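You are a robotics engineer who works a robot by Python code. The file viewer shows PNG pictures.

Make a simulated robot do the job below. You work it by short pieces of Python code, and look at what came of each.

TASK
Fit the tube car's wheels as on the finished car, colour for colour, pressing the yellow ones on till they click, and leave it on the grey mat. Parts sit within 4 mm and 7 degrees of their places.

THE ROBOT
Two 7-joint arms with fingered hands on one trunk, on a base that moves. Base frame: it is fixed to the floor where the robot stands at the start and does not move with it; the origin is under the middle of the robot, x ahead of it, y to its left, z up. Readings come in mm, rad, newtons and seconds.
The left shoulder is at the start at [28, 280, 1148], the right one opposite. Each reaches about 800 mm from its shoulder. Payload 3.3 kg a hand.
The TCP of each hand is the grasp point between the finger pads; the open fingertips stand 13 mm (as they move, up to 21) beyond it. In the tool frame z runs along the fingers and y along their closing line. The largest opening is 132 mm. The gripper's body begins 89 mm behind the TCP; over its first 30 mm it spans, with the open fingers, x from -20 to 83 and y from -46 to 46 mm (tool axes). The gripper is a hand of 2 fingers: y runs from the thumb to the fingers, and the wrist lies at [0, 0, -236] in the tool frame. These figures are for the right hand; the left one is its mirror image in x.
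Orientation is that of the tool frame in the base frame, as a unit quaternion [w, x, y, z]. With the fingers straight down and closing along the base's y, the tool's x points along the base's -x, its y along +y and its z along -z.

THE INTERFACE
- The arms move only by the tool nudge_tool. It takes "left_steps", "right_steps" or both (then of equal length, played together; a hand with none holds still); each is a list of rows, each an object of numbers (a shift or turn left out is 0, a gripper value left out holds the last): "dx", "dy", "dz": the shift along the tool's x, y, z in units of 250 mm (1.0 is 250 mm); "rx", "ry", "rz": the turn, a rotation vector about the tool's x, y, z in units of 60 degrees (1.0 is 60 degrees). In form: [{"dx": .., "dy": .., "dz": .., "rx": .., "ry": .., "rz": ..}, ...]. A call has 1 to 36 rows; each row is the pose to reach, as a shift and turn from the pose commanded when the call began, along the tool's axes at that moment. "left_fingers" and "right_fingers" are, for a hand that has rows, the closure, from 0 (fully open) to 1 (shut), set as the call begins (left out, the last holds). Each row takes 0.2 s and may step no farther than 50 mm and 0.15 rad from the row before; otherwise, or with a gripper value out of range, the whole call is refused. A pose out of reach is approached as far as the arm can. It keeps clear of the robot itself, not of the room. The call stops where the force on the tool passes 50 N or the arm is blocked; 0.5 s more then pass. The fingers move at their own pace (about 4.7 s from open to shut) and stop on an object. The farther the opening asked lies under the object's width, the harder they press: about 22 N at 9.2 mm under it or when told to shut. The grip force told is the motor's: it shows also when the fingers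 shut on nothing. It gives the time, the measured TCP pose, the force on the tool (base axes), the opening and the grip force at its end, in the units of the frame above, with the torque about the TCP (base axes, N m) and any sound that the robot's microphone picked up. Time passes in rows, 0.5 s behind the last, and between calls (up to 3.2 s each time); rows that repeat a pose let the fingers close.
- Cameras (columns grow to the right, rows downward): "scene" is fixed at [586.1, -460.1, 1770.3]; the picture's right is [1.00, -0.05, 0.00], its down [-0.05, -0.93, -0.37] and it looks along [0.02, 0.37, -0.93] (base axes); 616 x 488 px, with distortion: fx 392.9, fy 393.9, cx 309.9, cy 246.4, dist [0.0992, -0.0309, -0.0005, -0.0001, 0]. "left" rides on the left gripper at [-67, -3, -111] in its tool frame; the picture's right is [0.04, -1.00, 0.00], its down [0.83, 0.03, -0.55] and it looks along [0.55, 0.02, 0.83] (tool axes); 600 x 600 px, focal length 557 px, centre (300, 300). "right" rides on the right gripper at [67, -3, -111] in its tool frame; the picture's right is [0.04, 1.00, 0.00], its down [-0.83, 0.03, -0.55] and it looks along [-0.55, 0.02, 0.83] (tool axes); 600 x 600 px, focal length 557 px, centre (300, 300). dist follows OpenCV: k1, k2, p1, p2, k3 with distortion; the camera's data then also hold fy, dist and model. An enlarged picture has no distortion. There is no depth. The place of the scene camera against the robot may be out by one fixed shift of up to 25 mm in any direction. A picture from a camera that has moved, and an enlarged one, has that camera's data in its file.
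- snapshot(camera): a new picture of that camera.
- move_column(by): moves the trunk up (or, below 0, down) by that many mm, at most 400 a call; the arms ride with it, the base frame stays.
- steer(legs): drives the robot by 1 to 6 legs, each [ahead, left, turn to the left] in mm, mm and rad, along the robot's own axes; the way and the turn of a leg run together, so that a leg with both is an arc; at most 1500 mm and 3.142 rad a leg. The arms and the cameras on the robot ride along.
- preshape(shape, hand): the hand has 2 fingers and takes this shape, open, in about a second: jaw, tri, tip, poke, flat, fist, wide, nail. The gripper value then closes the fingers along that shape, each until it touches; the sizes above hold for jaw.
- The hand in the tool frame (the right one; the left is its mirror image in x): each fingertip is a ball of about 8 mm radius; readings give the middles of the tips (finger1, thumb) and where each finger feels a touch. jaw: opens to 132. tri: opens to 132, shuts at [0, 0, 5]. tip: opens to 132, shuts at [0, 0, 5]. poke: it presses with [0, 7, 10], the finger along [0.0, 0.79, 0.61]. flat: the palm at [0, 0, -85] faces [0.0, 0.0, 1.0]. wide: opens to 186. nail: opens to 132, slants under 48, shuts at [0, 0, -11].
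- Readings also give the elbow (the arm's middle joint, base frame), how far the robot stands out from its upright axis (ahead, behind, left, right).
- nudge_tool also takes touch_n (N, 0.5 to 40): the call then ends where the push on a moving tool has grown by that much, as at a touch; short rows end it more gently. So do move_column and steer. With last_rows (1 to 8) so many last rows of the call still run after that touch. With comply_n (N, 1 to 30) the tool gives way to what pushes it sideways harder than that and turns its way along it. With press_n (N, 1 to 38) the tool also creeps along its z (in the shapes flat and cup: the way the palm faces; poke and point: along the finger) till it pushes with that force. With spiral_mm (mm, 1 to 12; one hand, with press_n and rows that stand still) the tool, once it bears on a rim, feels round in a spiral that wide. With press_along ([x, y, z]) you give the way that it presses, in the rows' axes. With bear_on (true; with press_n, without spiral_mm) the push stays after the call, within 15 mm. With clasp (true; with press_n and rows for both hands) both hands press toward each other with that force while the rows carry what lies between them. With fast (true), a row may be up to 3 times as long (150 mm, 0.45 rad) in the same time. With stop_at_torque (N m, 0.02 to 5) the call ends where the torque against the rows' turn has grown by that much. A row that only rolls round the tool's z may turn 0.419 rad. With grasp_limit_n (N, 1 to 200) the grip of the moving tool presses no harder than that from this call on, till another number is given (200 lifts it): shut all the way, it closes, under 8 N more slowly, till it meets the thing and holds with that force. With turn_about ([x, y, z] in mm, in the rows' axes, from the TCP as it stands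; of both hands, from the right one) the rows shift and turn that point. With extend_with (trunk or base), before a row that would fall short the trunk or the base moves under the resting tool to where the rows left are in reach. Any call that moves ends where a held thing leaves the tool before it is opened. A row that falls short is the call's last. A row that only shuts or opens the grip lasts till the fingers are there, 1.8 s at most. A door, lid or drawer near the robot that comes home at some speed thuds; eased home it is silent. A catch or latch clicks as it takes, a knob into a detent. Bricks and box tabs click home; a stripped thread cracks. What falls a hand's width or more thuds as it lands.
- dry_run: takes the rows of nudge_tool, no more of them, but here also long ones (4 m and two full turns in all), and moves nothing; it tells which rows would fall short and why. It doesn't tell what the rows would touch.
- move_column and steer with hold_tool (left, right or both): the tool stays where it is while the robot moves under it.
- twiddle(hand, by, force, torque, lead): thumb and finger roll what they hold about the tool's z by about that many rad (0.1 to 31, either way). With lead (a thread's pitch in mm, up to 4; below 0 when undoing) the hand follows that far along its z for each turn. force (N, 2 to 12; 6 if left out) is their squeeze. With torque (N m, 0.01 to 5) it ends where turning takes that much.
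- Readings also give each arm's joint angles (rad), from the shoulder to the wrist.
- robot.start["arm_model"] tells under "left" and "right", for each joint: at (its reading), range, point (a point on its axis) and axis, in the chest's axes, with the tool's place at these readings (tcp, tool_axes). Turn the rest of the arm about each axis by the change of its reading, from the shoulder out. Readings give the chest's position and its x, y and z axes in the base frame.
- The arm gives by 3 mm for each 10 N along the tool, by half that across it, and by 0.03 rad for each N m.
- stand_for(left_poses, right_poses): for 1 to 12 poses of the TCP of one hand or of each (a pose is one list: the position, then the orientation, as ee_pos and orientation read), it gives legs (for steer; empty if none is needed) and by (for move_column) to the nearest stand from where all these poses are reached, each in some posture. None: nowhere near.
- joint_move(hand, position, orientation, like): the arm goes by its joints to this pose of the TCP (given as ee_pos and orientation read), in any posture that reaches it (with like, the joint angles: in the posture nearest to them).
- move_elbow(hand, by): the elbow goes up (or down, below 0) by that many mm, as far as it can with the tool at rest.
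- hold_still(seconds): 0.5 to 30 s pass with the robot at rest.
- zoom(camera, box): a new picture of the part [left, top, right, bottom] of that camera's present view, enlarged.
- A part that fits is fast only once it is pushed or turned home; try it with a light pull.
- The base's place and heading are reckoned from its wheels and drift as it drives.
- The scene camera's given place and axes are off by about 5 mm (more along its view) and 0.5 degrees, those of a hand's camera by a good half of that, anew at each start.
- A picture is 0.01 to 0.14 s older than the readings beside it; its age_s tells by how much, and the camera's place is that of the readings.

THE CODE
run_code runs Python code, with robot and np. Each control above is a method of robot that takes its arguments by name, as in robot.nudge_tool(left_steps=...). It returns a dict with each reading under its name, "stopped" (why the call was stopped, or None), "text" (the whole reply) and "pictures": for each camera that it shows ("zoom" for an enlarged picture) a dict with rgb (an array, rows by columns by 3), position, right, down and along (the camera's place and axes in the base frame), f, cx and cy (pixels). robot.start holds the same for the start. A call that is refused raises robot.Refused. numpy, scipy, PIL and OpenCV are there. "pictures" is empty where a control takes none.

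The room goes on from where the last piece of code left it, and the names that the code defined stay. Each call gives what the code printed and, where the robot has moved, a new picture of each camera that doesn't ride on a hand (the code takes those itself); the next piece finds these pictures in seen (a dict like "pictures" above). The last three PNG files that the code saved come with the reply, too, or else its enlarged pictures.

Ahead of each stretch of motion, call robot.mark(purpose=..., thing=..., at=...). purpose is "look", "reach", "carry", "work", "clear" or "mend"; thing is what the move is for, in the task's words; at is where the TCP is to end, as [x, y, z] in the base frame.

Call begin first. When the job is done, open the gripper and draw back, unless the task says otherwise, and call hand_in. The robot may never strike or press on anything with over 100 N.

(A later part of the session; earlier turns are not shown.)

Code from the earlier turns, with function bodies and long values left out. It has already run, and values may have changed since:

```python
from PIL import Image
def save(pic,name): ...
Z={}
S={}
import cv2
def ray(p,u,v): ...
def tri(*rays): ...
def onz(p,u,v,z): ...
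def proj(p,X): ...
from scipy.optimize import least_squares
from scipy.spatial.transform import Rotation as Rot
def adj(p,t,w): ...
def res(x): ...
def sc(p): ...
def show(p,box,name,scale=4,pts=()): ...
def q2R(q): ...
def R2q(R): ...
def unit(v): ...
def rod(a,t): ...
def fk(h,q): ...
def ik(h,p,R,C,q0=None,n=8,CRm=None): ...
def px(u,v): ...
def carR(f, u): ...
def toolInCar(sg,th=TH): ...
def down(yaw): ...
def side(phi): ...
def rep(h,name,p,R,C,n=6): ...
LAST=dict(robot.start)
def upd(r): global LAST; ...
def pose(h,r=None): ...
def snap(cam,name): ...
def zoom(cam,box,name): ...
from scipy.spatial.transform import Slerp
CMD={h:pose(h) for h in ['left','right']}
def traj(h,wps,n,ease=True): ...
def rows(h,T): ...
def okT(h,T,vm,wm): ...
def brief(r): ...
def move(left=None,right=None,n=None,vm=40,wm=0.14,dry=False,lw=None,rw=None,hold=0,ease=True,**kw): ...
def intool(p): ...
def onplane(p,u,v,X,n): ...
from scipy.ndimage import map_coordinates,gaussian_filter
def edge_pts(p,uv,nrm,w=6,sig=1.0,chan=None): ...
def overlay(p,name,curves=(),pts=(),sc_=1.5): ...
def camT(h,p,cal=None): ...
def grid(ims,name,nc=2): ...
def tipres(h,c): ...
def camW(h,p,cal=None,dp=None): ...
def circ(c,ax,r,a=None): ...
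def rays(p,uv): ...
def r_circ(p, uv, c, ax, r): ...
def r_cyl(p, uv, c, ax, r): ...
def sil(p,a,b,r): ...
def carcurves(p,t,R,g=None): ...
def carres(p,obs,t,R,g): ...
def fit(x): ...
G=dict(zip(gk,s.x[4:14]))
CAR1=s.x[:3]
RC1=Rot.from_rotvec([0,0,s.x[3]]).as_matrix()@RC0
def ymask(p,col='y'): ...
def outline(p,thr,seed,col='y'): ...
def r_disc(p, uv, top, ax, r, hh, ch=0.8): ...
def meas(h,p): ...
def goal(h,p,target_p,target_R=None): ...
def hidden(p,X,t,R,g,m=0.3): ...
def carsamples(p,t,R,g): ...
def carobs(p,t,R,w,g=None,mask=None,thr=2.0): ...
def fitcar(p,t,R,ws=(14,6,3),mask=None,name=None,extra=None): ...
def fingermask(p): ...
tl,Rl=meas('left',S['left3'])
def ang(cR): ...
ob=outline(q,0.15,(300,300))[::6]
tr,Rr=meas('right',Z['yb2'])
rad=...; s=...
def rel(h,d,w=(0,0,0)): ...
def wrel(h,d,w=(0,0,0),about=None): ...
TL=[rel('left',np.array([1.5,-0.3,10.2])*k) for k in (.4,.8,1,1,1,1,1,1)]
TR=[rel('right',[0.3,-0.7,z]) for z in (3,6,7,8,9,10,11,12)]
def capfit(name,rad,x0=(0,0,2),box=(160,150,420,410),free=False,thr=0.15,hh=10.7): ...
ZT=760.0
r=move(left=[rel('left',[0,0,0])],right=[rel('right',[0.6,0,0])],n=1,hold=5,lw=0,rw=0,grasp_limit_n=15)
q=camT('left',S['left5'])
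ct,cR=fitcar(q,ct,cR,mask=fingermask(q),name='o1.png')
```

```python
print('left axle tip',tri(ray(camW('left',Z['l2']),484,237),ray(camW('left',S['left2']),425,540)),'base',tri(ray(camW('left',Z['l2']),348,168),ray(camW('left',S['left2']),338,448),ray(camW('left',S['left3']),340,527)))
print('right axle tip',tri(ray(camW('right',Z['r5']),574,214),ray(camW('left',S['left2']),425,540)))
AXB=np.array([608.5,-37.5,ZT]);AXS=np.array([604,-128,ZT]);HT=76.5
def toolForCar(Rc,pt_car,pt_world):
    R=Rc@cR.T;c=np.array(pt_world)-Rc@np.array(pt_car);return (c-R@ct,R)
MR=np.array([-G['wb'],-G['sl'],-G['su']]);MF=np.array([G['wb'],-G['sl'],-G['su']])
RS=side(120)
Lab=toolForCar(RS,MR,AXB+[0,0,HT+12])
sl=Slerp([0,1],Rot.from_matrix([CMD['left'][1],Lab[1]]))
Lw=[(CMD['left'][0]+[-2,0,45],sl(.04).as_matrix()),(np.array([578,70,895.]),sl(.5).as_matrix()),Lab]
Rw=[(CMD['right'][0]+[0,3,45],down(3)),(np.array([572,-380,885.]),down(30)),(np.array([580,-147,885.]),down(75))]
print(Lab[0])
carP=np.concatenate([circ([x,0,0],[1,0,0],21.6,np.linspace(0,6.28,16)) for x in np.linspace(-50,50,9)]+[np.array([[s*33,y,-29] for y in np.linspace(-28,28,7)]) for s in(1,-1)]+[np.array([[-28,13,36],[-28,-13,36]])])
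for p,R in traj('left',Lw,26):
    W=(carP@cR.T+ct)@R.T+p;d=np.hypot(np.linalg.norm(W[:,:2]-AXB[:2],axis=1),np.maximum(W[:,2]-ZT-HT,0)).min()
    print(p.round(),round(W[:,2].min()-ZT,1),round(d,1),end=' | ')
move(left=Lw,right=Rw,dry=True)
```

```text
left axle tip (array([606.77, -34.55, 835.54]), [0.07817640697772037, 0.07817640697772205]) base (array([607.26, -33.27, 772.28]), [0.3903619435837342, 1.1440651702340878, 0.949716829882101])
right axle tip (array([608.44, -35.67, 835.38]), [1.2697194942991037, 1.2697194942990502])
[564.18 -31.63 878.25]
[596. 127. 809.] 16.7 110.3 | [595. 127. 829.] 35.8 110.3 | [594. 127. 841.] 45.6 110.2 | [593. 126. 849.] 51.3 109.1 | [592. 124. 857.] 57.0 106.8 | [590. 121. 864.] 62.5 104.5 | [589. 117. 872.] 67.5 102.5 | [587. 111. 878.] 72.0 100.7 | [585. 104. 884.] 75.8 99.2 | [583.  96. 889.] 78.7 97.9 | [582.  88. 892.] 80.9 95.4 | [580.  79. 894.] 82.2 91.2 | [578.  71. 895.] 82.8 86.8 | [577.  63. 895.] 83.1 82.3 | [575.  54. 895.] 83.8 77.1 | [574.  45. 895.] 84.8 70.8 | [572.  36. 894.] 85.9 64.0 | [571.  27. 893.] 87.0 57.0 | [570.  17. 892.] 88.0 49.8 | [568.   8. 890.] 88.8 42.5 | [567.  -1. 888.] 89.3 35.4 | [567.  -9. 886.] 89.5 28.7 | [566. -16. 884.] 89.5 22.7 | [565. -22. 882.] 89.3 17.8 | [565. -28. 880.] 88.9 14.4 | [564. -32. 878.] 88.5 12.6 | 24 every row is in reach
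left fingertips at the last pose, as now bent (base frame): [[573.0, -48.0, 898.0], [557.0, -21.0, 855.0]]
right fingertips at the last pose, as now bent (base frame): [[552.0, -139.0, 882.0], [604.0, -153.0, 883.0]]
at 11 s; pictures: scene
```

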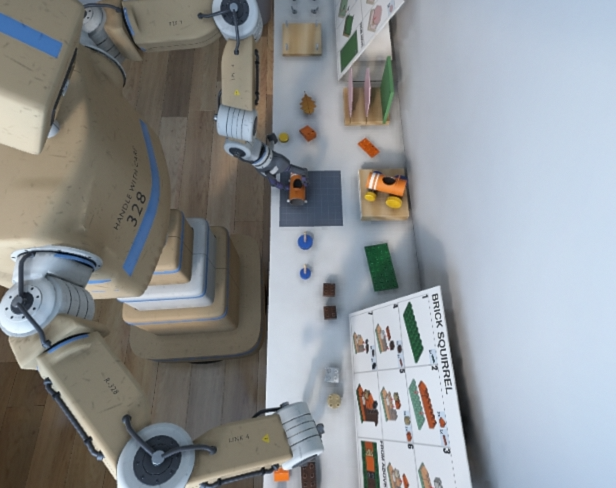

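```python
AXB=np.array([608.5,-35,ZT]);Lab=toolForCar(RS,MR,AXB+[0,0,HT+11]);Lw[-1]=Lab
robot.mark(purpose='carry',thing='tube car onto the big blue wheel\'s axle, big yellow wheel alongside',at=[float(v) for v in Lab[0]-[0,0,76]])
r=move(left=Lw,right=Rw)
snap('left','left6');snap('right','right6');q=camT('left',S['left6'])
ct,cR=fitcar(q,ct,cR,mask=fingermask(q),name='o1.png');print('car in tool',ct,ang(cR))
```

```text
t 13.7 stopped: stopped in row 10 (right hand): the held thing left the tool; the commanded pose is now the measured one
left [581.8, 95.4, 889.8] [0.052, 0.87, -0.442, 0.213] F [0.0, 0.1, 0.2] T [0.0, 0.01, 0.03] w 37.3 g 15.3 [[0.0, 26.5, 4.2], [-0.2, -26.6, 3.9]] q [1.871, 0.431, -1.806, 2.061, -1.077, -0.206, 0.67] | cmd [581.8  95.4 889.8]
right [571.8, -413.1, 882.0] [0.002, -0.204, 0.979, -0.002] F [0.5, 0.0, -0.4] T [0.01, -0.03, -0.02] w 19.6 g 0.2 [[-0.7, 15.8, 5.3], [-0.7, -18.1, 5.1]] q [2.075, 0.908, -2.135, 1.67, -1.351, 0.251, 0.302] | cmd [ 571.8 -413.1  882. ]
left_touch: [[-0.4, 20.4, 3.5], [-0.1, -22.0, 3.0]]
left joints allow a turn about the tool's z of: [3.84, -2.443]
right joints allow a turn about the tool's z of: [2.618, -3.316]
robot x, y, heading: [169.2, 6.6, 0.003]
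chest position: [182.7, -0.6, 1148.2]
heard: thud
stopped in row 10 (right hand): the held thing left the tool; the commanded pose is now the measured one
fit: n 228 median res 0.32
car in tool [ 2.59 -0.23  2.7 ] [ 0.72 -0.44 -0.3 ]
at 14 s; pictures: scene, left6.png, right6.png, o1.png
```

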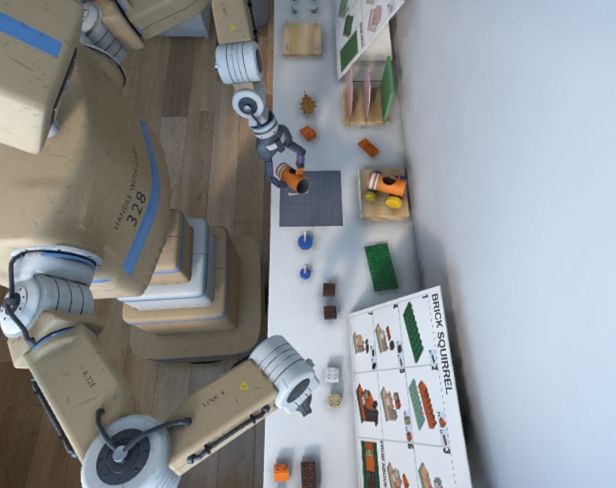

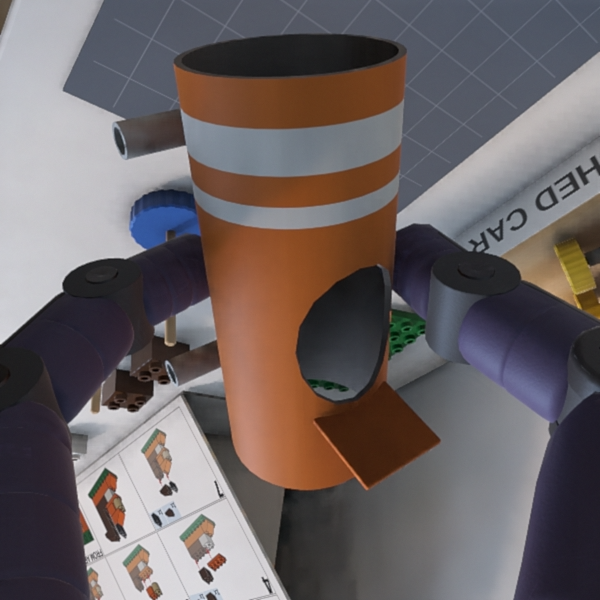

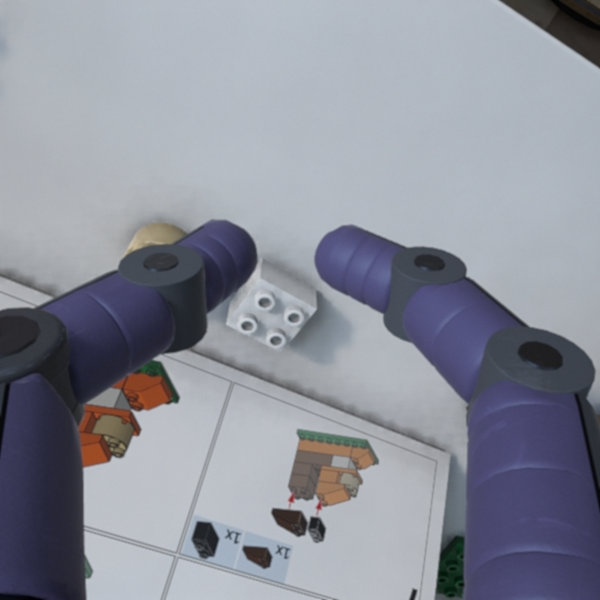

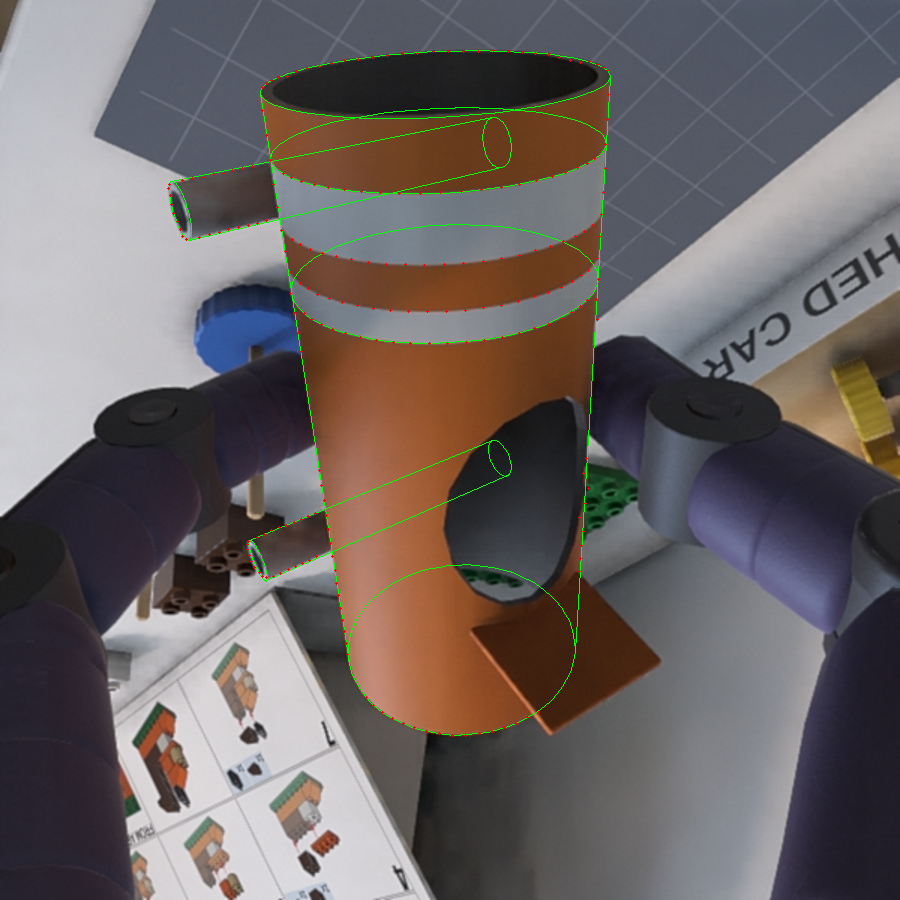

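```python
CMD={h:pose(h) for h in CMD}
zoom('scene',[215,320,385,488],'q1');zoom('scene',[120,200,300,400],'q2');zoom('scene',[130,340,300,488],'q3')
```

```text
at 14 s; pictures: zq1.png, zq2.png, zq3.png
```

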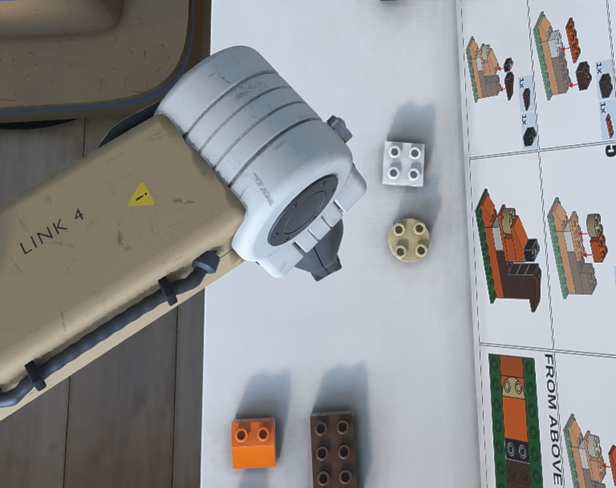

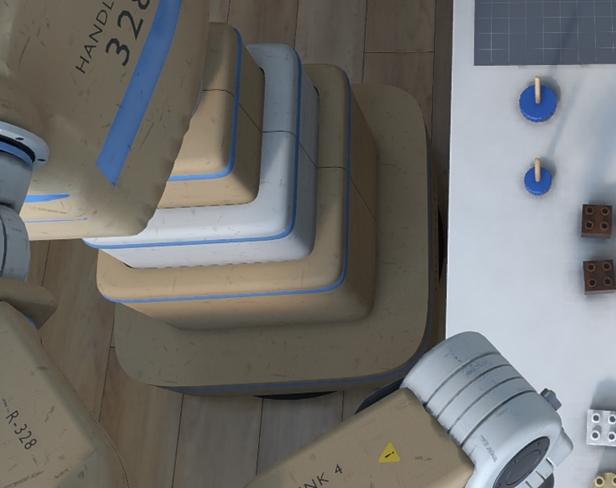

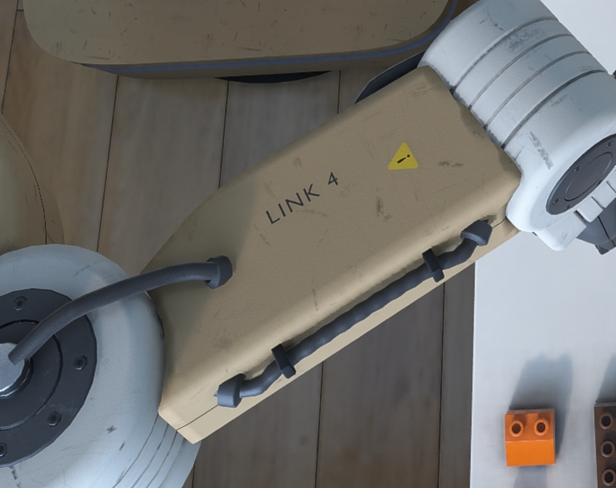

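```python
q=camW('right',S['right6'])
print('right cam top edge on table',[onz(q,u,0,ZT).round() for u in (0,150,300,450,600)])
qs=sc(Z['q1']);poly=[(210,55),(255,47),(345,125),(366,190),(335,275),(275,278),(205,280),(100,350),(0,410),(0,210),(150,110)]
print('arm shadow on table',[onz(qs,u,v,ZT).round()[:2] for u,v in poly]);print('on floor',[onz(qs,u,v,0).round()[:2] for u,v in poly])
ims=[]
for i,b in enumerate([[0,244,154,488],[130,0,300,150],[260,0,460,250],[260,240,480,488]]):
    ims.append(Image.fromarray(zoom('scene',b,'t')['rgb']))
zoom('right',[450,0,600,150],'t2')
grid(ims,'g.png')
```

```text
right cam top edge on table [array([ 580., -531.,  760.]), array([ 556., -480.,  760.]), array([ 531., -430.,  760.]), array([ 507., -379.,  760.]), array([ 483., -329.,  760.])]
arm shadow on table [array([ 501., -292.]), array([ 539., -288.]), array([ 610., -355.]), array([ 624., -406.]), array([ 596., -467.]), array([ 549., -467.]), array([ 494., -465.]), array([ 414., -510.]), array([ 340., -547.]), array([ 332., -405.]), array([ 451., -334.])]
on floor [array([ 428., -170.]), array([ 494., -162.]), array([ 620., -280.]), array([ 644., -369.]), array([ 595., -477.]), array([ 512., -476.]), array([ 417., -474.]), array([ 275., -552.]), array([ 145., -617.]), array([ 132., -368.]), array([ 341., -244.])]
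at 14 s; pictures: zt.png, zt2.png, g.png
```

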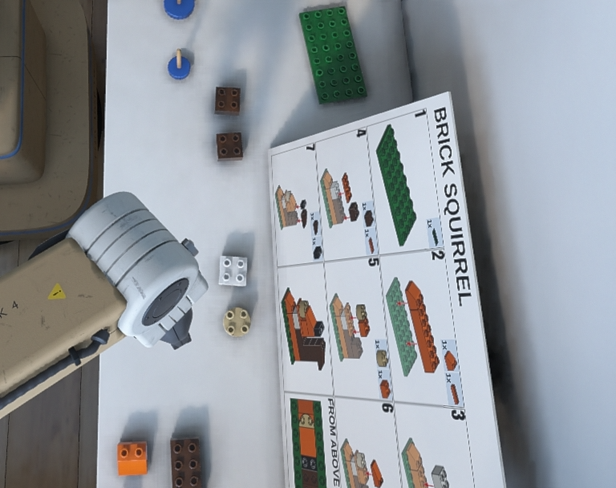

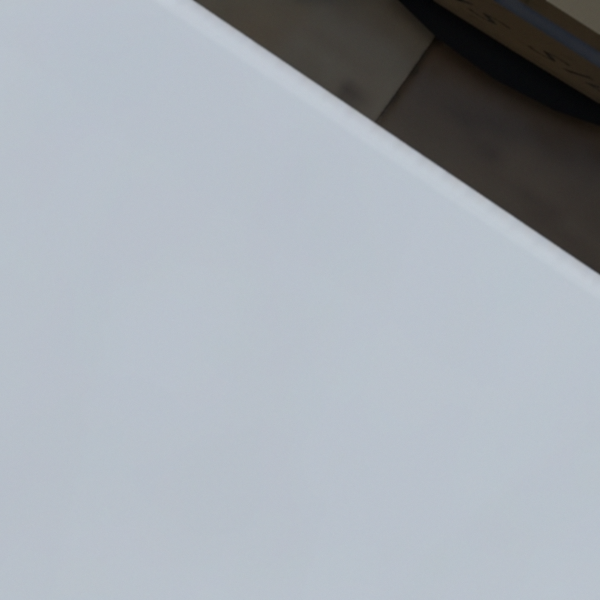

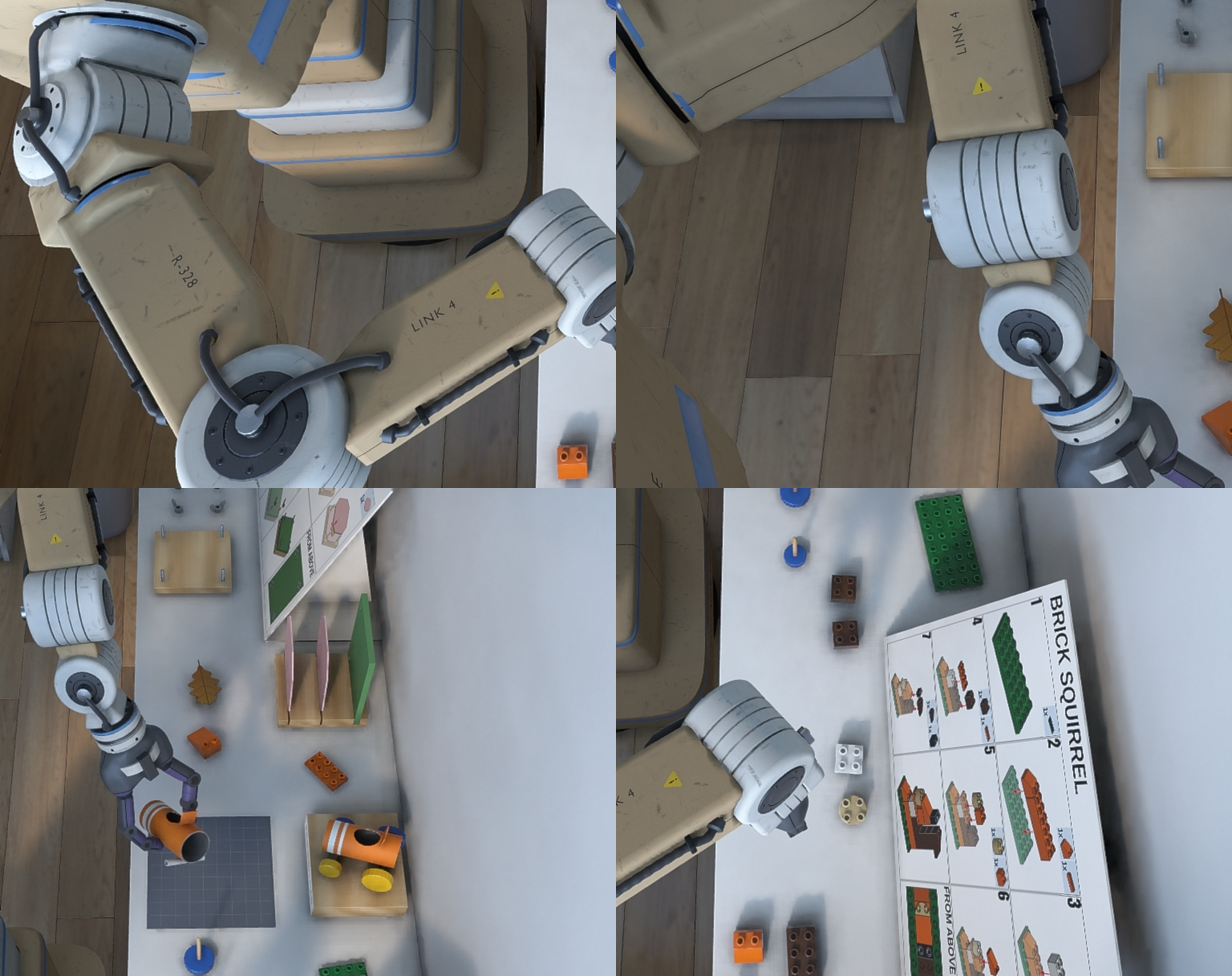

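```python
robot.mark(purpose='mend',thing='dropped big yellow wheel',at=[500,-440,870])
r=move(right=[(np.array([500,-440,870.]),down(0))],rw=56,vm=25)
snap('right','right7')
```

```text
t 15.7 stopped: None
left [581.9, 95.6, 889.8] [0.052, 0.869, -0.444, 0.214] F [0.2, 0.0, 0.5] T [0.01, 0.0, 0.02] w 37.3 g 14.9 [[0.0, 26.5, 4.2], [-0.2, -26.6, 3.9]] q [1.871, 0.435, -1.806, 2.061, -1.075, -0.204, 0.665] | cmd [581.8  95.4 889.8]
right [498.4, -439.0, 869.7] [0.0, 0.001, 1.0, 0.001] F [-0.4, -0.5, -0.2] T [-0.02, -0.05, -0.03] w 56.2 g 0.1 [[-0.3, 35.5, 5.1], [0.1, -36.0, 4.4]] q [2.185, 1.164, -2.199, 1.97, -1.398, 0.161, 0.75] | cmd [ 500. -440.  870.]
left_touch: [[0.1, 20.9, 4.0], [0.0, -21.6, 3.7]]
right joints allow a turn about the tool's z of: [2.269, -3.665]
robot x, y, heading: [169.2, 6.6, 0.003]
chest position: [182.3, -0.9, 1147.7]
at 16 s; pictures: scene, right7.png
```

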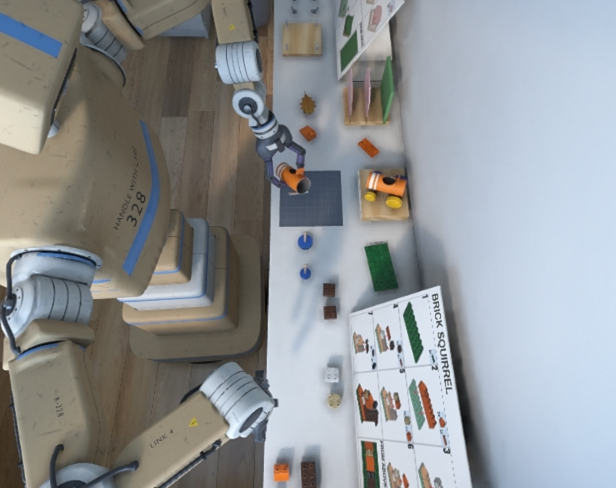

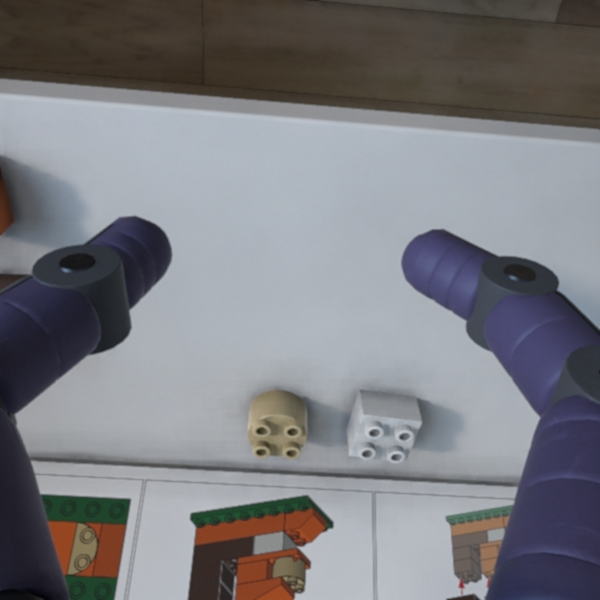

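```python
Rt=Rot.from_euler('y',40,degrees=True).as_matrix()@down(0);print(Rt[:,2])
W=[(np.array([370,-480,925.]),Rt)]
d=move(right=W,dry=True)
if 'every row is in reach' in d['text']:
    robot.mark(purpose='mend',thing='dropped big yellow wheel',at=[370,-480,925])
    r=move(right=W,vm=30,rw=90)
    snap('right','right8')
```

```text
[-0.64  0.   -0.77]
7 right hand would fall short: row 4, 5, 6, 7 (row 4: joint 3, 5 at its end (1 is at the shoulder); short by 11.0 mm and 0.052 rad; another posture of the arm reaches the last pose; with extend_with the robot looks for a place from which the rows are in reach)
right fingertips at the last pose, as now bent (base frame): [[365.0, -444.0, 920.0], [365.0, -517.0, 920.0]]
at 16 s; pictures: scene
```

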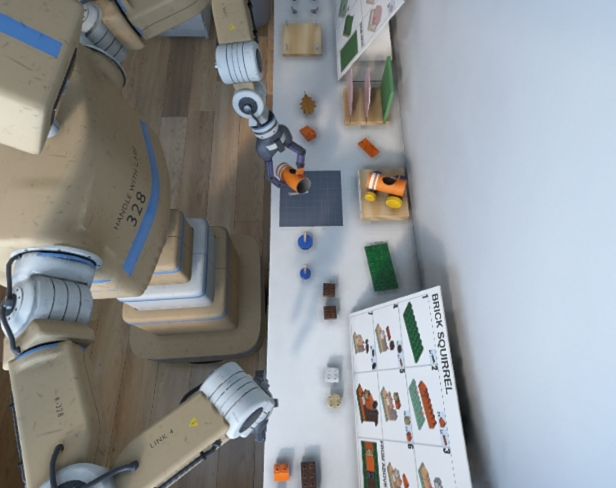

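```python
for p,ty,yw in [((420,-560,900),25,0),((400,-600,900),30,0),((430,-520,880),28,0),((450,-450,880),28,0),((380,-600,880),20,0),((470,-480,880),0,150)]:
    print(p,ty,yw,end=': ');d=move(right=[(np.array(p,float),Rot.from_euler('y',ty,degrees=True).as_matrix()@down(yw))],dry=True)
```

```text
(420, -560, 900) 25 0: 5 right hand would fall short: row 3, 4, 5 (row 3: joint 3, 5 at its end (1 is at the shoulder); short by 13.0 mm and 0.035 rad; another posture of the arm reaches the last pose; with extend_with the robot looks for a place from which the rows are in reach)
right fingertips at the last pose, as now bent (base frame): [[416.0, -524.0, 895.0], [416.0, -597.0, 895.0]]
(400, -600, 900) 30 0: 7 right hand would fall short: row 4, 5, 6, 7 (row 4: joint 3, 5 at its end (1 is at the shoulder); short by 29.0 mm and 0.07 rad; another posture of the arm reaches the last pose; with extend_with the robot looks for a place from which the rows are in reach)
right fingertips at the last pose, as now bent (base frame): [[396.0, -564.0, 895.0], [396.0, -637.0, 895.0]]
(430, -520, 880) 28 0: 5 right hand would fall short: row 4, 5 (row 4: joint 3, 5 at its end (1 is at the shoulder); short by 15.0 mm and 0.07 rad; another posture of the arm reaches the last pose; with extend_with the robot looks for a place from which the rows are in reach)
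right fingertips at the last pose, as now bent (base frame): [[426.0, -484.0, 875.0], [426.0, -557.0, 875.0]]
(450, -450, 880) 28 0: 5 every row is in reach
right fingertips at the last pose, as now bent (base frame): [[446.0, -414.0, 875.0], [446.0, -487.0, 875.0]]
(380, -600, 880) 20 0: 7 right hand would fall short: row 4, 5, 6, 7 (row 4: joint 3, 5 at its end (1 is at the shoulder); short by 30.0 mm and 0.052 rad; another posture of the arm reaches the last pose; with extend_with the robot looks for a place from which the rows are in reach)
right fingertips at the last pose, as now bent (base frame): [[377.0, -564.0, 874.0], [377.0, -637.0, 874.0]]
(470, -480, 880) 0 150: 25 every row is in reach
right fingertips at the last pose, as now bent (base frame): [[451.0, -511.0, 874.0], [487.0, -448.0, 874.0]]
at 16 s; pictures: scene
```

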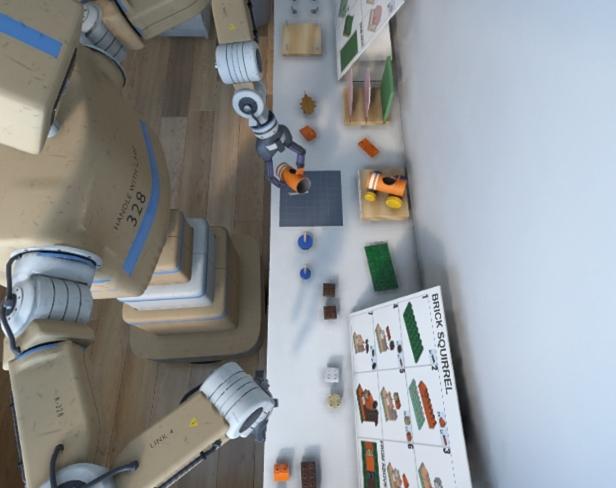

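```python
robot.mark(purpose='mend',thing='dropped big yellow wheel',at=[440,-450,880])
r=move(right=[(np.array([440,-450,880.]),Rot.from_euler('y',28,degrees=True).as_matrix()@down(0))],vm=30,rw=80)
snap('right','right8')
```

```text
t 17.1 stopped: None
left [581.8, 95.4, 889.9] [0.052, 0.869, -0.443, 0.214] F [0.0, 0.1, 0.3] T [0.04, 0.02, -0.01] w 37.3 g 15.3 [[0.0, 26.5, 4.2], [-0.2, -26.6, 3.9]] q [1.871, 0.433, -1.808, 2.063, -1.075, -0.206, 0.667] | cmd [581.8  95.4 889.8]
right [439.9, -450.7, 879.5] [-0.243, 0.0, 0.97, 0.003] F [0.0, 0.4, 0.8] T [-0.03, -0.02, 0.03] w 79.0 g 0.0 [[0.5, 48.1, 4.4], [-0.2, -49.1, 5.2]] q [2.171, 0.819, -2.527, 1.641, -1.463, 0.63, 0.524] | cmd [ 440. -450.  880.]
left_touch: [[-0.4, 21.0, 4.5], [-0.3, -22.6, 4.0]]
right joints allow a turn about the tool's z of: [2.443, -3.491]
robot x, y, heading: [169.2, 6.6, 0.003]
chest position: [182.7, -0.8, 1148.2]
at 17 s; pictures: scene, right8.png
```

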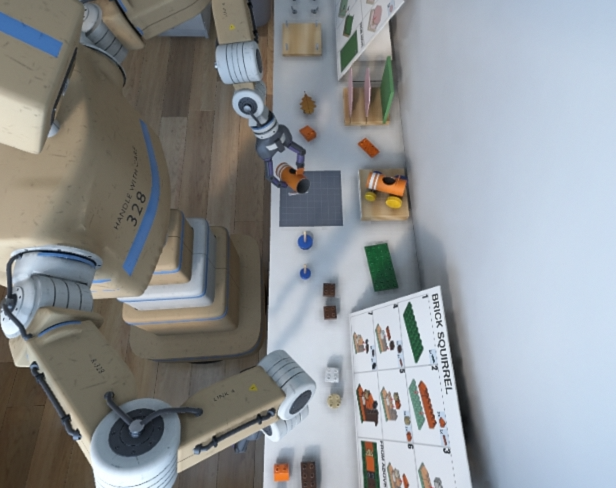

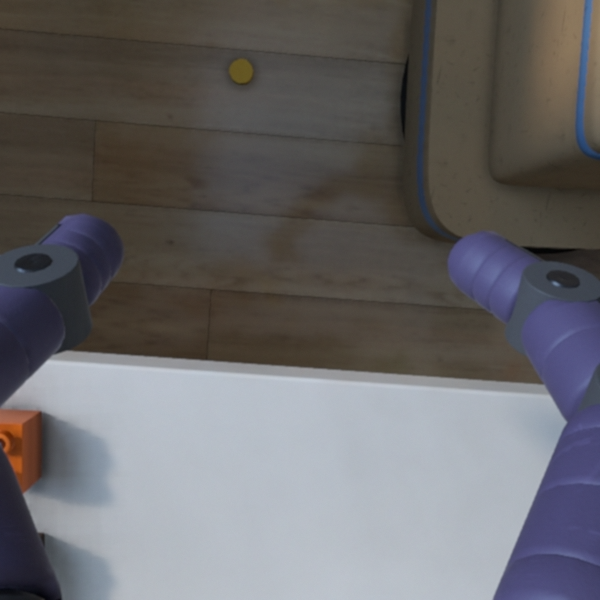

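```python
zoom('right',[191,21,291,121],'fl1');q=camW('right',S['right8'])
YF=onz(q,241,71,10);print(YF)
for yaw in [0,-45,-90]:
    for z in [14,60,150]:
        try:
            r=robot.stand_for(right_poses=[[float(YF[0]),float(YF[1]),z]+R2q(down(yaw))]);print(yaw,z,r['text'] if isinstance(r,dict) else r)
        except Exception as e: print(yaw,z,e)
print(LAST['trunk travel left (down, up)'])
```

```text
[ 135.03 -538.48   10.  ]
0 14 legs: [[-75.0, -150.0, 0.0]]
by: -400.0
0 60 legs: [[-75.0, -150.0, 0.0]]
by: -400.0
0 150 legs: []
by: -400.0
-45 14 legs: [[-75.0, -150.0, 0.0]]
by: -400.0
-45 60 legs: [[-75.0, -150.0, 0.0]]
by: -400.0
-45 150 legs: []
by: -400.0
-90 14 legs: [[-75.0, -150.0, 0.0]]
by: -400.0
-90 60 legs: [[-75.0, -150.0, 0.0]]
by: -400.0
-90 150 legs: []
by: -400.0
[-429.0, 332.0]
at 17 s; pictures: scene, zfl1.png
```

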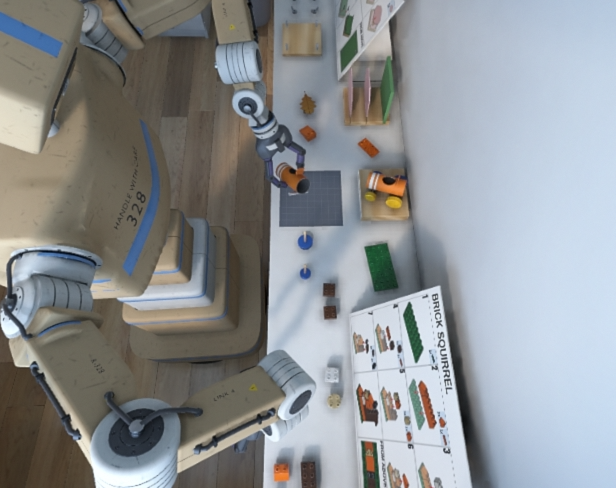

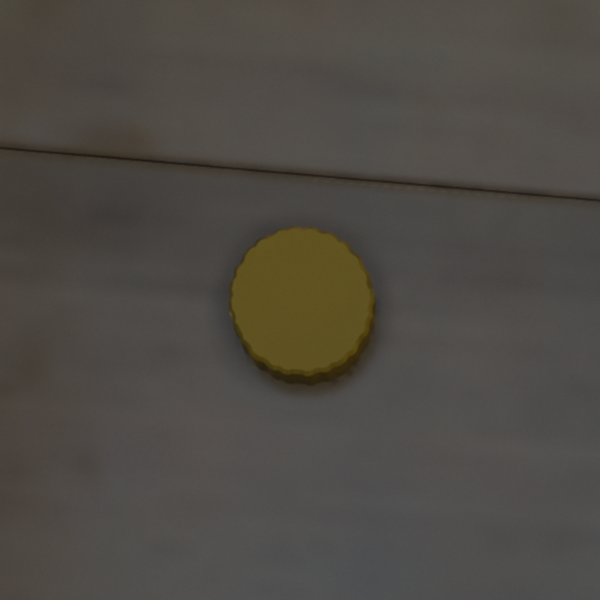

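```python
snap('left','left7');q=camT('left',S['left7'])
print('before',ct,ang(cR))
ct,cR=fitcar(q,ct,cR,mask=fingermask(q));print('car in tool',ct,ang(cR))
p=S['left0'];print('stand',onz(p,214,290,0),'legs',onz(p,100,315,0),onz(p,142,490,0))
p=sc(S['scene0']);print('cabinet',onz(p,185,36,0),onz(p,40,33,0),'bin',onz(p,252,28,0))
p=camW('right',S['right8'])
for z in (0,100,150,200,250): print(z,'base side',onz(p,404,180,z).round(),onz(p,421,150,z).round(),'column',onz(p,492,150,z).round())
a=Z['yb3']['rgb'];zoom('left',[0,150,300,450],'lf1');zoom('left',[330,170,600,440],'lf2')
```

```text
before [ 2.59 -0.23  2.7 ] [ 0.72 -0.44 -0.3 ]
fit: n 228 median res 0.35
car in tool [ 2.6  -0.23  2.72] [ 0.71 -0.44 -0.31]
stand [-254.02  389.95    0.  ] legs [-320.75  705.07    0.  ] [-1049.83   737.2      0.  ]
cabinet [ -25.86 1627.98    0.  ] [-845.92 1660.24    0.  ] bin [ 368.39 1678.77    0.  ]
0 base side [ 309. -243.    0.] [ 255. -215.    0.] column [250. -87.   0.]
100 base side [ 321. -263.  100.] [ 273. -238.  100.] column [ 268. -123.  100.]
150 base side [ 327. -274.  150.] [ 281. -250.  150.] column [ 277. -141.  150.]
200 base side [ 334. -284.  200.] [ 290. -262.  200.] column [ 286. -159.  200.]
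250 base side [ 340. -294.  250.] [ 299. -273.  250.] column [ 295. -177.  250.]
at 17 s; pictures: left7.png, zlf1.png, zlf2.png
```

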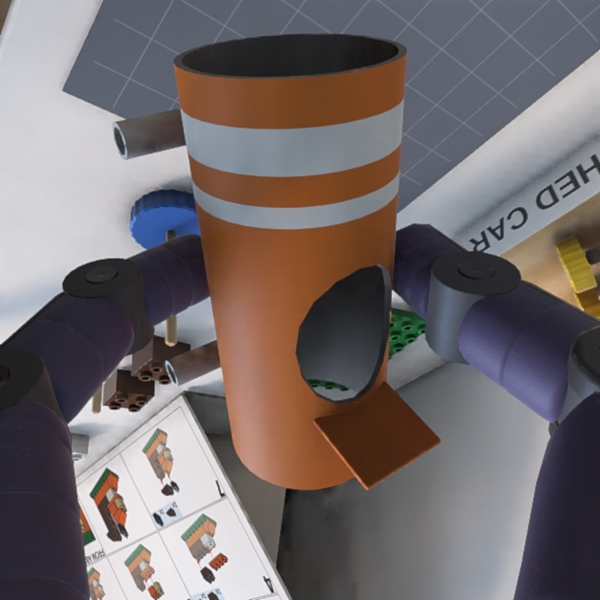

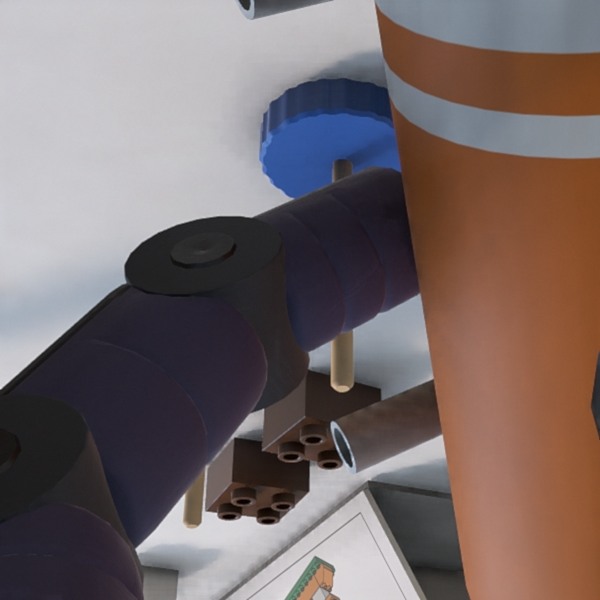

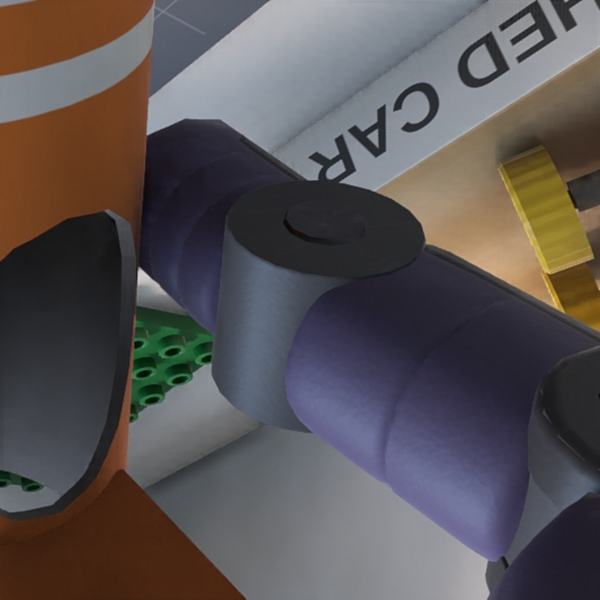

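```python
p,R=pose('left');W=(carP@cR.T+ct)@R.T+p;print('car extent',W.min(0),W.max(0),LAST['stands out'])
robot.mark(purpose='mend',thing='dropped big yellow wheel',at=[135,-538,14])
def sync():
    for h in CMD: CMD[h]=pose(h)
r=upd(robot.steer(legs=[[-150,-160,0]]));sync();brief(r)
C=np.array(LAST['chest position'])
for dz in (-400,-425):
    for o in sorted(ik('right',np.array([135,-538,14.]),down(0),C+[0,0,dz],q0=[0,0.2,-1,.6,0,0,0],n=4),key=lambda a:a[0])[:3]: print(dz,round(o[1],1),o[2],o[3])
Wd=[(np.array([230,-640,700.]),down(0)),(np.array([135,-538,500.]),down(0))]
d=move(right=Wd,dry=True)
snap('right','right9')
```

```text
car extent [538.78  41.13 839.76] [628.25 144.71 934.7 ] [458.0, 287.0, 437.0, 559.0]
t 18.9 stopped: None
left [436.1, -65.0, 889.0] [0.053, 0.869, -0.444, 0.214] F [-0.4, -0.3, -0.3] T [-0.01, 0.02, 0.03] w 37.3 g 15.7 [[0.0, 26.5, 4.2], [-0.2, -26.6, 3.9]] q [1.868, 0.438, -1.808, 2.058, -1.072, -0.204, 0.658] | cmd [436.1 -65.  889. ]
right [292.2, -609.6, 879.8] [-0.243, 0.0, 0.97, 0.001] F [0.5, -0.5, 0.3] T [0.03, 0.01, -0.02] w 79.0 g 0.0 [[0.5, 48.1, 4.4], [-0.2, -49.1, 5.2]] q [2.168, 0.813, -2.524, 1.639, -1.463, 0.632, 0.527] | cmd [ 292.2 -609.6  879.8]
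left_touch: [[0.0, 21.3, 4.1], [0.3, -22.4, 4.2]]
robot x, y, heading: [21.2, -164.1, -0.002]
chest position: [34.4, -162.3, 1147.9]
-400 0.0 [ 0.    0.64 -1.03  1.02 -0.3  -0.42 -0.31] [  54.53 -595.81  499.26]
-400 0.0 [ 0.    0.64 -1.04  1.02 -0.3  -0.42 -0.31] [  55.14 -596.04  499.41]
-400 0.0 [-0.26  0.36 -0.2   1.02 -0.34 -0.61 -1.06] [  -5.07 -540.21  477.96]
-425 0.0 [-0.01  0.74 -1.07  1.21 -0.33 -0.5  -0.22] [  51.88 -620.1   491.  ]
-425 0.0 [-0.01  0.74 -1.07  1.21 -0.32 -0.5  -0.22] [  51.94 -620.12  491.02]
-425 0.0 [-0.34  0.42 -0.2   1.21 -0.4  -0.69 -0.96] [ -23.3  -555.72  463.58]
14 every row is in reach
right fingertips at the last pose, as now bent (base frame): [[134.0, -492.0, 494.0], [133.0, -589.0, 494.0]]
at 19 s; pictures: scene, right9.png
```

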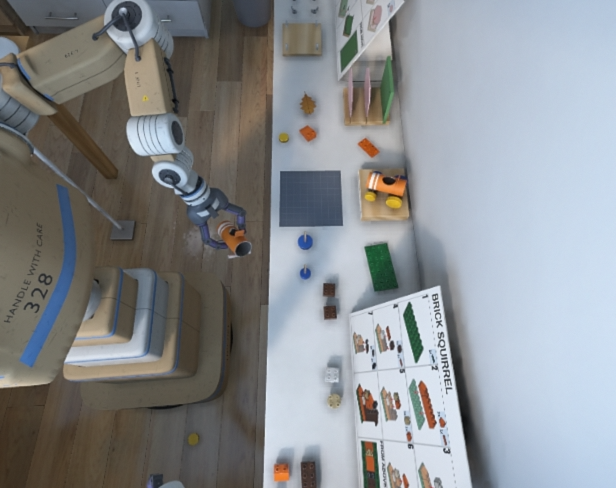

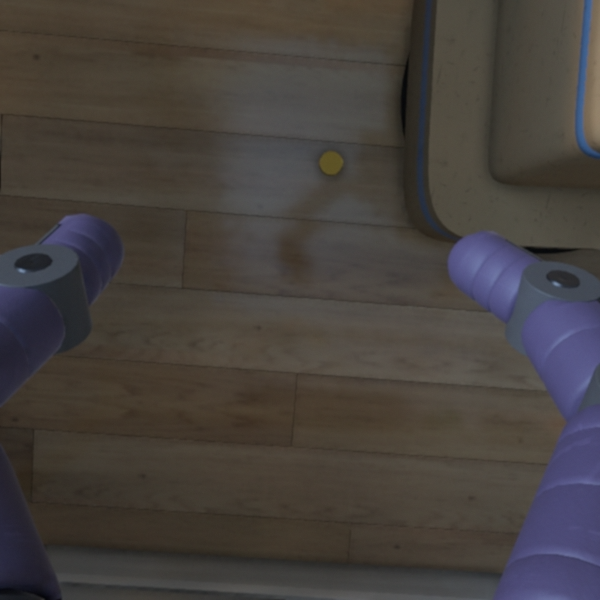

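```python
YF=onz(camW('right',S['right9']),331,163,10);print(YF)
r=upd(robot.preshape(shape='nail',hand='right'));print(r['right_fingertips'],r['right_grip_width'])
Wd=[(np.array([230,-640,700.]),down(0)),(np.array([YF[0],YF[1],500.]),down(0))]
r=move(left=[wrel('left',[-35,25,0])],right=Wd,rw=42,hold=2)
snap('right','right10');zoom('right',[100,120,500,520],'n1');zoom('scene',[120,390,230,488],'n2')
```

```text
[ 138.1  -538.08   10.  ]
[[-0.6, 73.8, 5.6], [-0.9, -73.9, 5.5]] 128.3
t 24.0 stopped: None
left [398.1, -40.0, 889.7] [0.053, 0.869, -0.444, 0.213] F [0.2, -0.7, -0.4] T [0.01, -0.02, -0.03] w 37.3 g 14.5 [[0.0, 26.5, 4.2], [-0.2, -26.6, 3.9]] q [1.883, 0.525, -1.806, 2.255, -1.107, -0.255, 0.756] | cmd [401.1 -40.  889. ]
right [135.8, -539.6, 500.5] [-0.001, 0.001, 1.0, 0.0] F [0.4, 0.5, 0.9] T [0.01, 0.0, 0.01] w 40.9 g 0.0 [[0.4, 29.7, -10.3], [0.6, -30.3, -9.9]] q [0.66, 0.913, -2.135, 1.6, -0.173, -0.55, 0.428] | cmd [ 138.1  -538.08  500.  ]
left_mean force: [0.02, 0.29, -0.16]
left_touch: [[-0.1, 20.4, 4.5], [0.1, -23.0, 3.6]]
right_mean force: [-0.04, -0.02, -0.45]
left joints allow a turn about the tool's z of: [3.665, -2.269]
right joints allow a turn about the tool's z of: [5.061, -3.665]
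robot x, y, heading: [21.7, -163.7, -0.002]
chest position: [33.5, -162.2, 1147.7]
at 24 s; pictures: scene, right10.png, zn1.png, zn2.png
```

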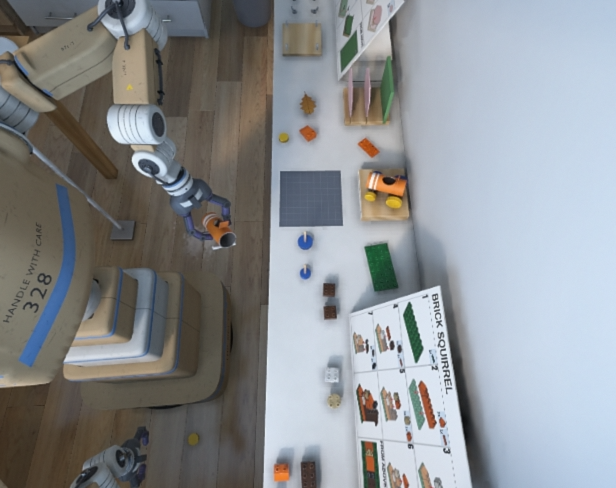

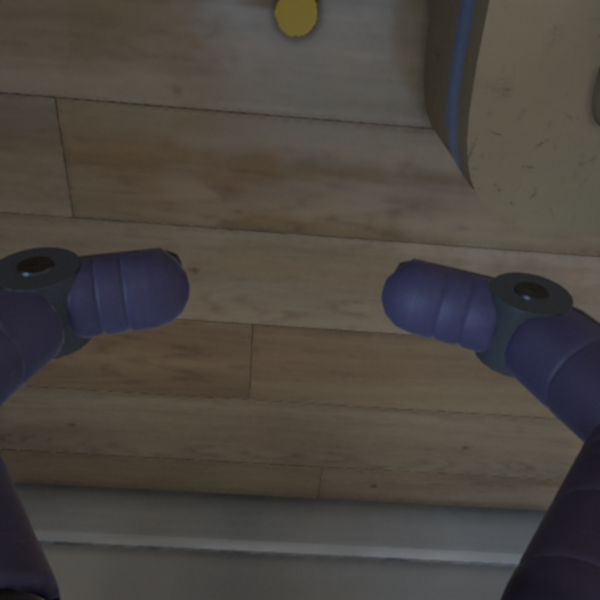

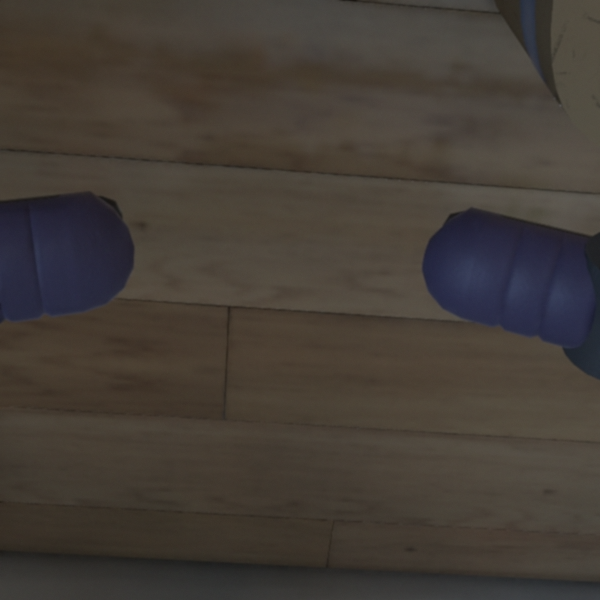

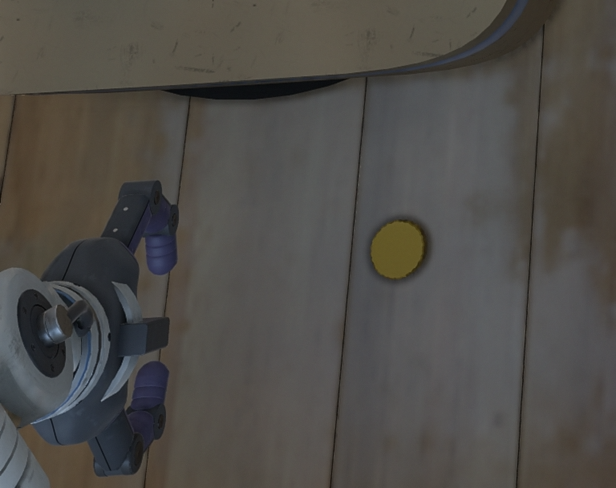

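```python
q=camW('right',S['right10']);print('cap',onz(q,296,16,10))
q9=camW('right',S['right9'])
for z in (0,30,60,100,150,200,230): print(z,'bottom edge',onz(q,428,30,z).round(),'top edge',onz(q,449,90,z).round(),onz(q9,404,160,z).round())
qt=camT('right',S['right10']);print([onplane(qt,u,v,[10,0,0],[1,0,0]) for u,v in [(531,291),(35,265)]])
p,R=pose('left');W=(carP@cR.T+ct)@R.T+p;print('car extent',W.min(0),W.max(0),LAST['stands out'],LAST['left_elbow'])
```

```text
cap [ 138.69 -540.17   10.  ]
0 bottom edge [ 147. -408.    0.] top edge [ 204. -376.    0.] [ 126. -407.    0.]
30 bottom edge [ 143. -414.   30.] top edge [ 197. -384.   30.] [ 131. -413.   30.]
60 bottom edge [ 140. -421.   60.] top edge [ 191. -392.   60.] [ 136. -419.   60.]
100 bottom edge [ 135. -429.  100.] top edge [ 182. -403.  100.] [ 142. -427.  100.]
150 bottom edge [ 128. -440.  150.] top edge [ 171. -416.  150.] [ 150. -437.  150.]
200 bottom edge [ 122. -451.  200.] top edge [ 160. -429.  200.] [ 158. -447.  200.]
230 bottom edge [ 118. -457.  230.] top edge [ 154. -437.  230.] [ 163. -453.  230.]
[array([ 10.  ,  47.34, -22.73]), array([ 10.  , -49.24, -19.31])]
car extent [355.   -94.31 839.54] [444.51   9.33 934.47] [423.0, 306.0, 464.0, 570.0] [306.1, 244.3, 1216.5]
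at 24 s; pictures: none, as the robot has not moved
```

```python
r=upd(robot.move_column(by=-400));sync();brief(r);print(r['chest axes'],r['trunk travel left (down, up)'])
snap('right','right11')
```

```text
t 28.6 stopped: None
left [399.5, -40.4, 564.8] [0.053, 0.869, -0.444, 0.212] F [0.0, -1.0, -0.3] T [0.0, -0.01, 0.02] w 37.5 g 14.7 [[0.0, 26.5, 4.2], [-0.2, -26.6, 3.9]] q [2.145, 0.483, -1.726, 2.482, -1.234, -0.293, 1.04] | cmd [399.5 -40.4 564.8]
right [136.3, -539.8, 172.7] [-0.002, 0.001, 1.0, 0.001] F [0.0, 0.0, -0.1] T [0.02, -0.01, 0.03] w 40.9 g 0.0 [[0.4, 29.7, -10.3], [0.6, -30.3, -9.9]] q [0.778, 0.97, -2.122, 1.67, -0.012, -0.623, 0.307] | cmd [ 136.3 -539.8  172.7]
left_touch: [[0.1, 21.2, 4.4], [-0.6, -21.6, 4.0]]
left hand out of reach, approached as far as the arm can: row 1
robot x, y, heading: [21.7, -163.7, -0.002]
chest position: [86.1, -160.7, 822.3]
[[0.9552, -0.0014, -0.2958], [0.0017, 1.0, 0.0009], [0.2958, -0.0014, 0.9552]] [-104.0, 657.0]
at 29 s; pictures: scene, right11.png
```

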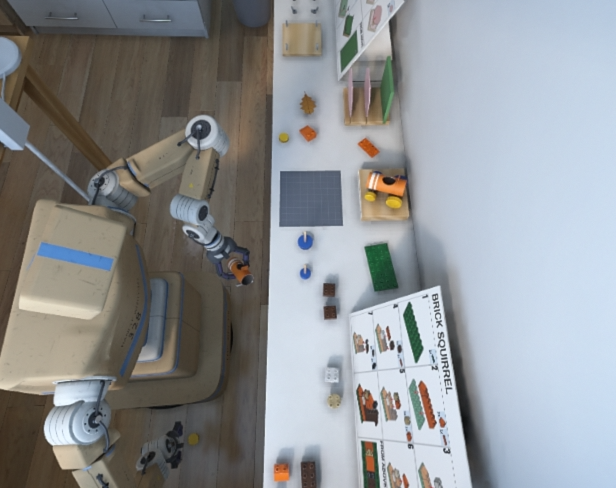

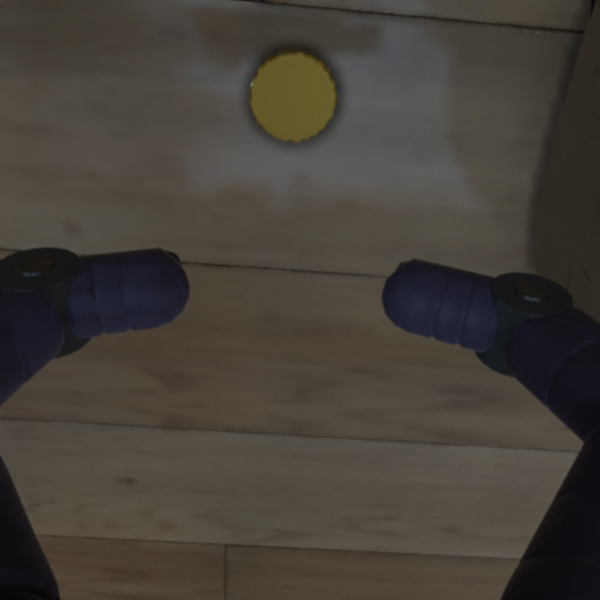

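```python
YF=onz(camW('right',S['right11']),293,97,10);print(YF)
d=move(right=[(np.array([YF[0],YF[1],-3.]),down(0))],dry=True,vm=20)
CRb=np.array(LAST['chest axes']).T;o=ik('right',np.array([YF[0],YF[1],0.]),down(0),np.array(LAST['chest position']),q0=LAST['right_joint angles'],n=1,CRm=CRb)[0];print(o)
```

```text
[ 136.68 -539.37   10.  ]
12 right hand would fall short: row 10, 11, 12 (row 10: the arm is stretched; short by 9.0 mm and 0.0 rad; the last pose is in reach with the trunk moved by -100.0 mm; with extend_with the robot looks for a place from which the rows are in reach)
right fingertips at the last pose, as now bent (base frame): [[138.0, -511.0, 9.0], [138.0, -570.0, 9.0]]
(np.float64(405.8852681924665), np.float64(28.484125786518916), array([ 0.39,  0.26, -1.93,  0.2 , -0.  ,  0.06,  0.34]), array([ 118.01, -488.05,  530.31]))
at 29 s; pictures: scene
```

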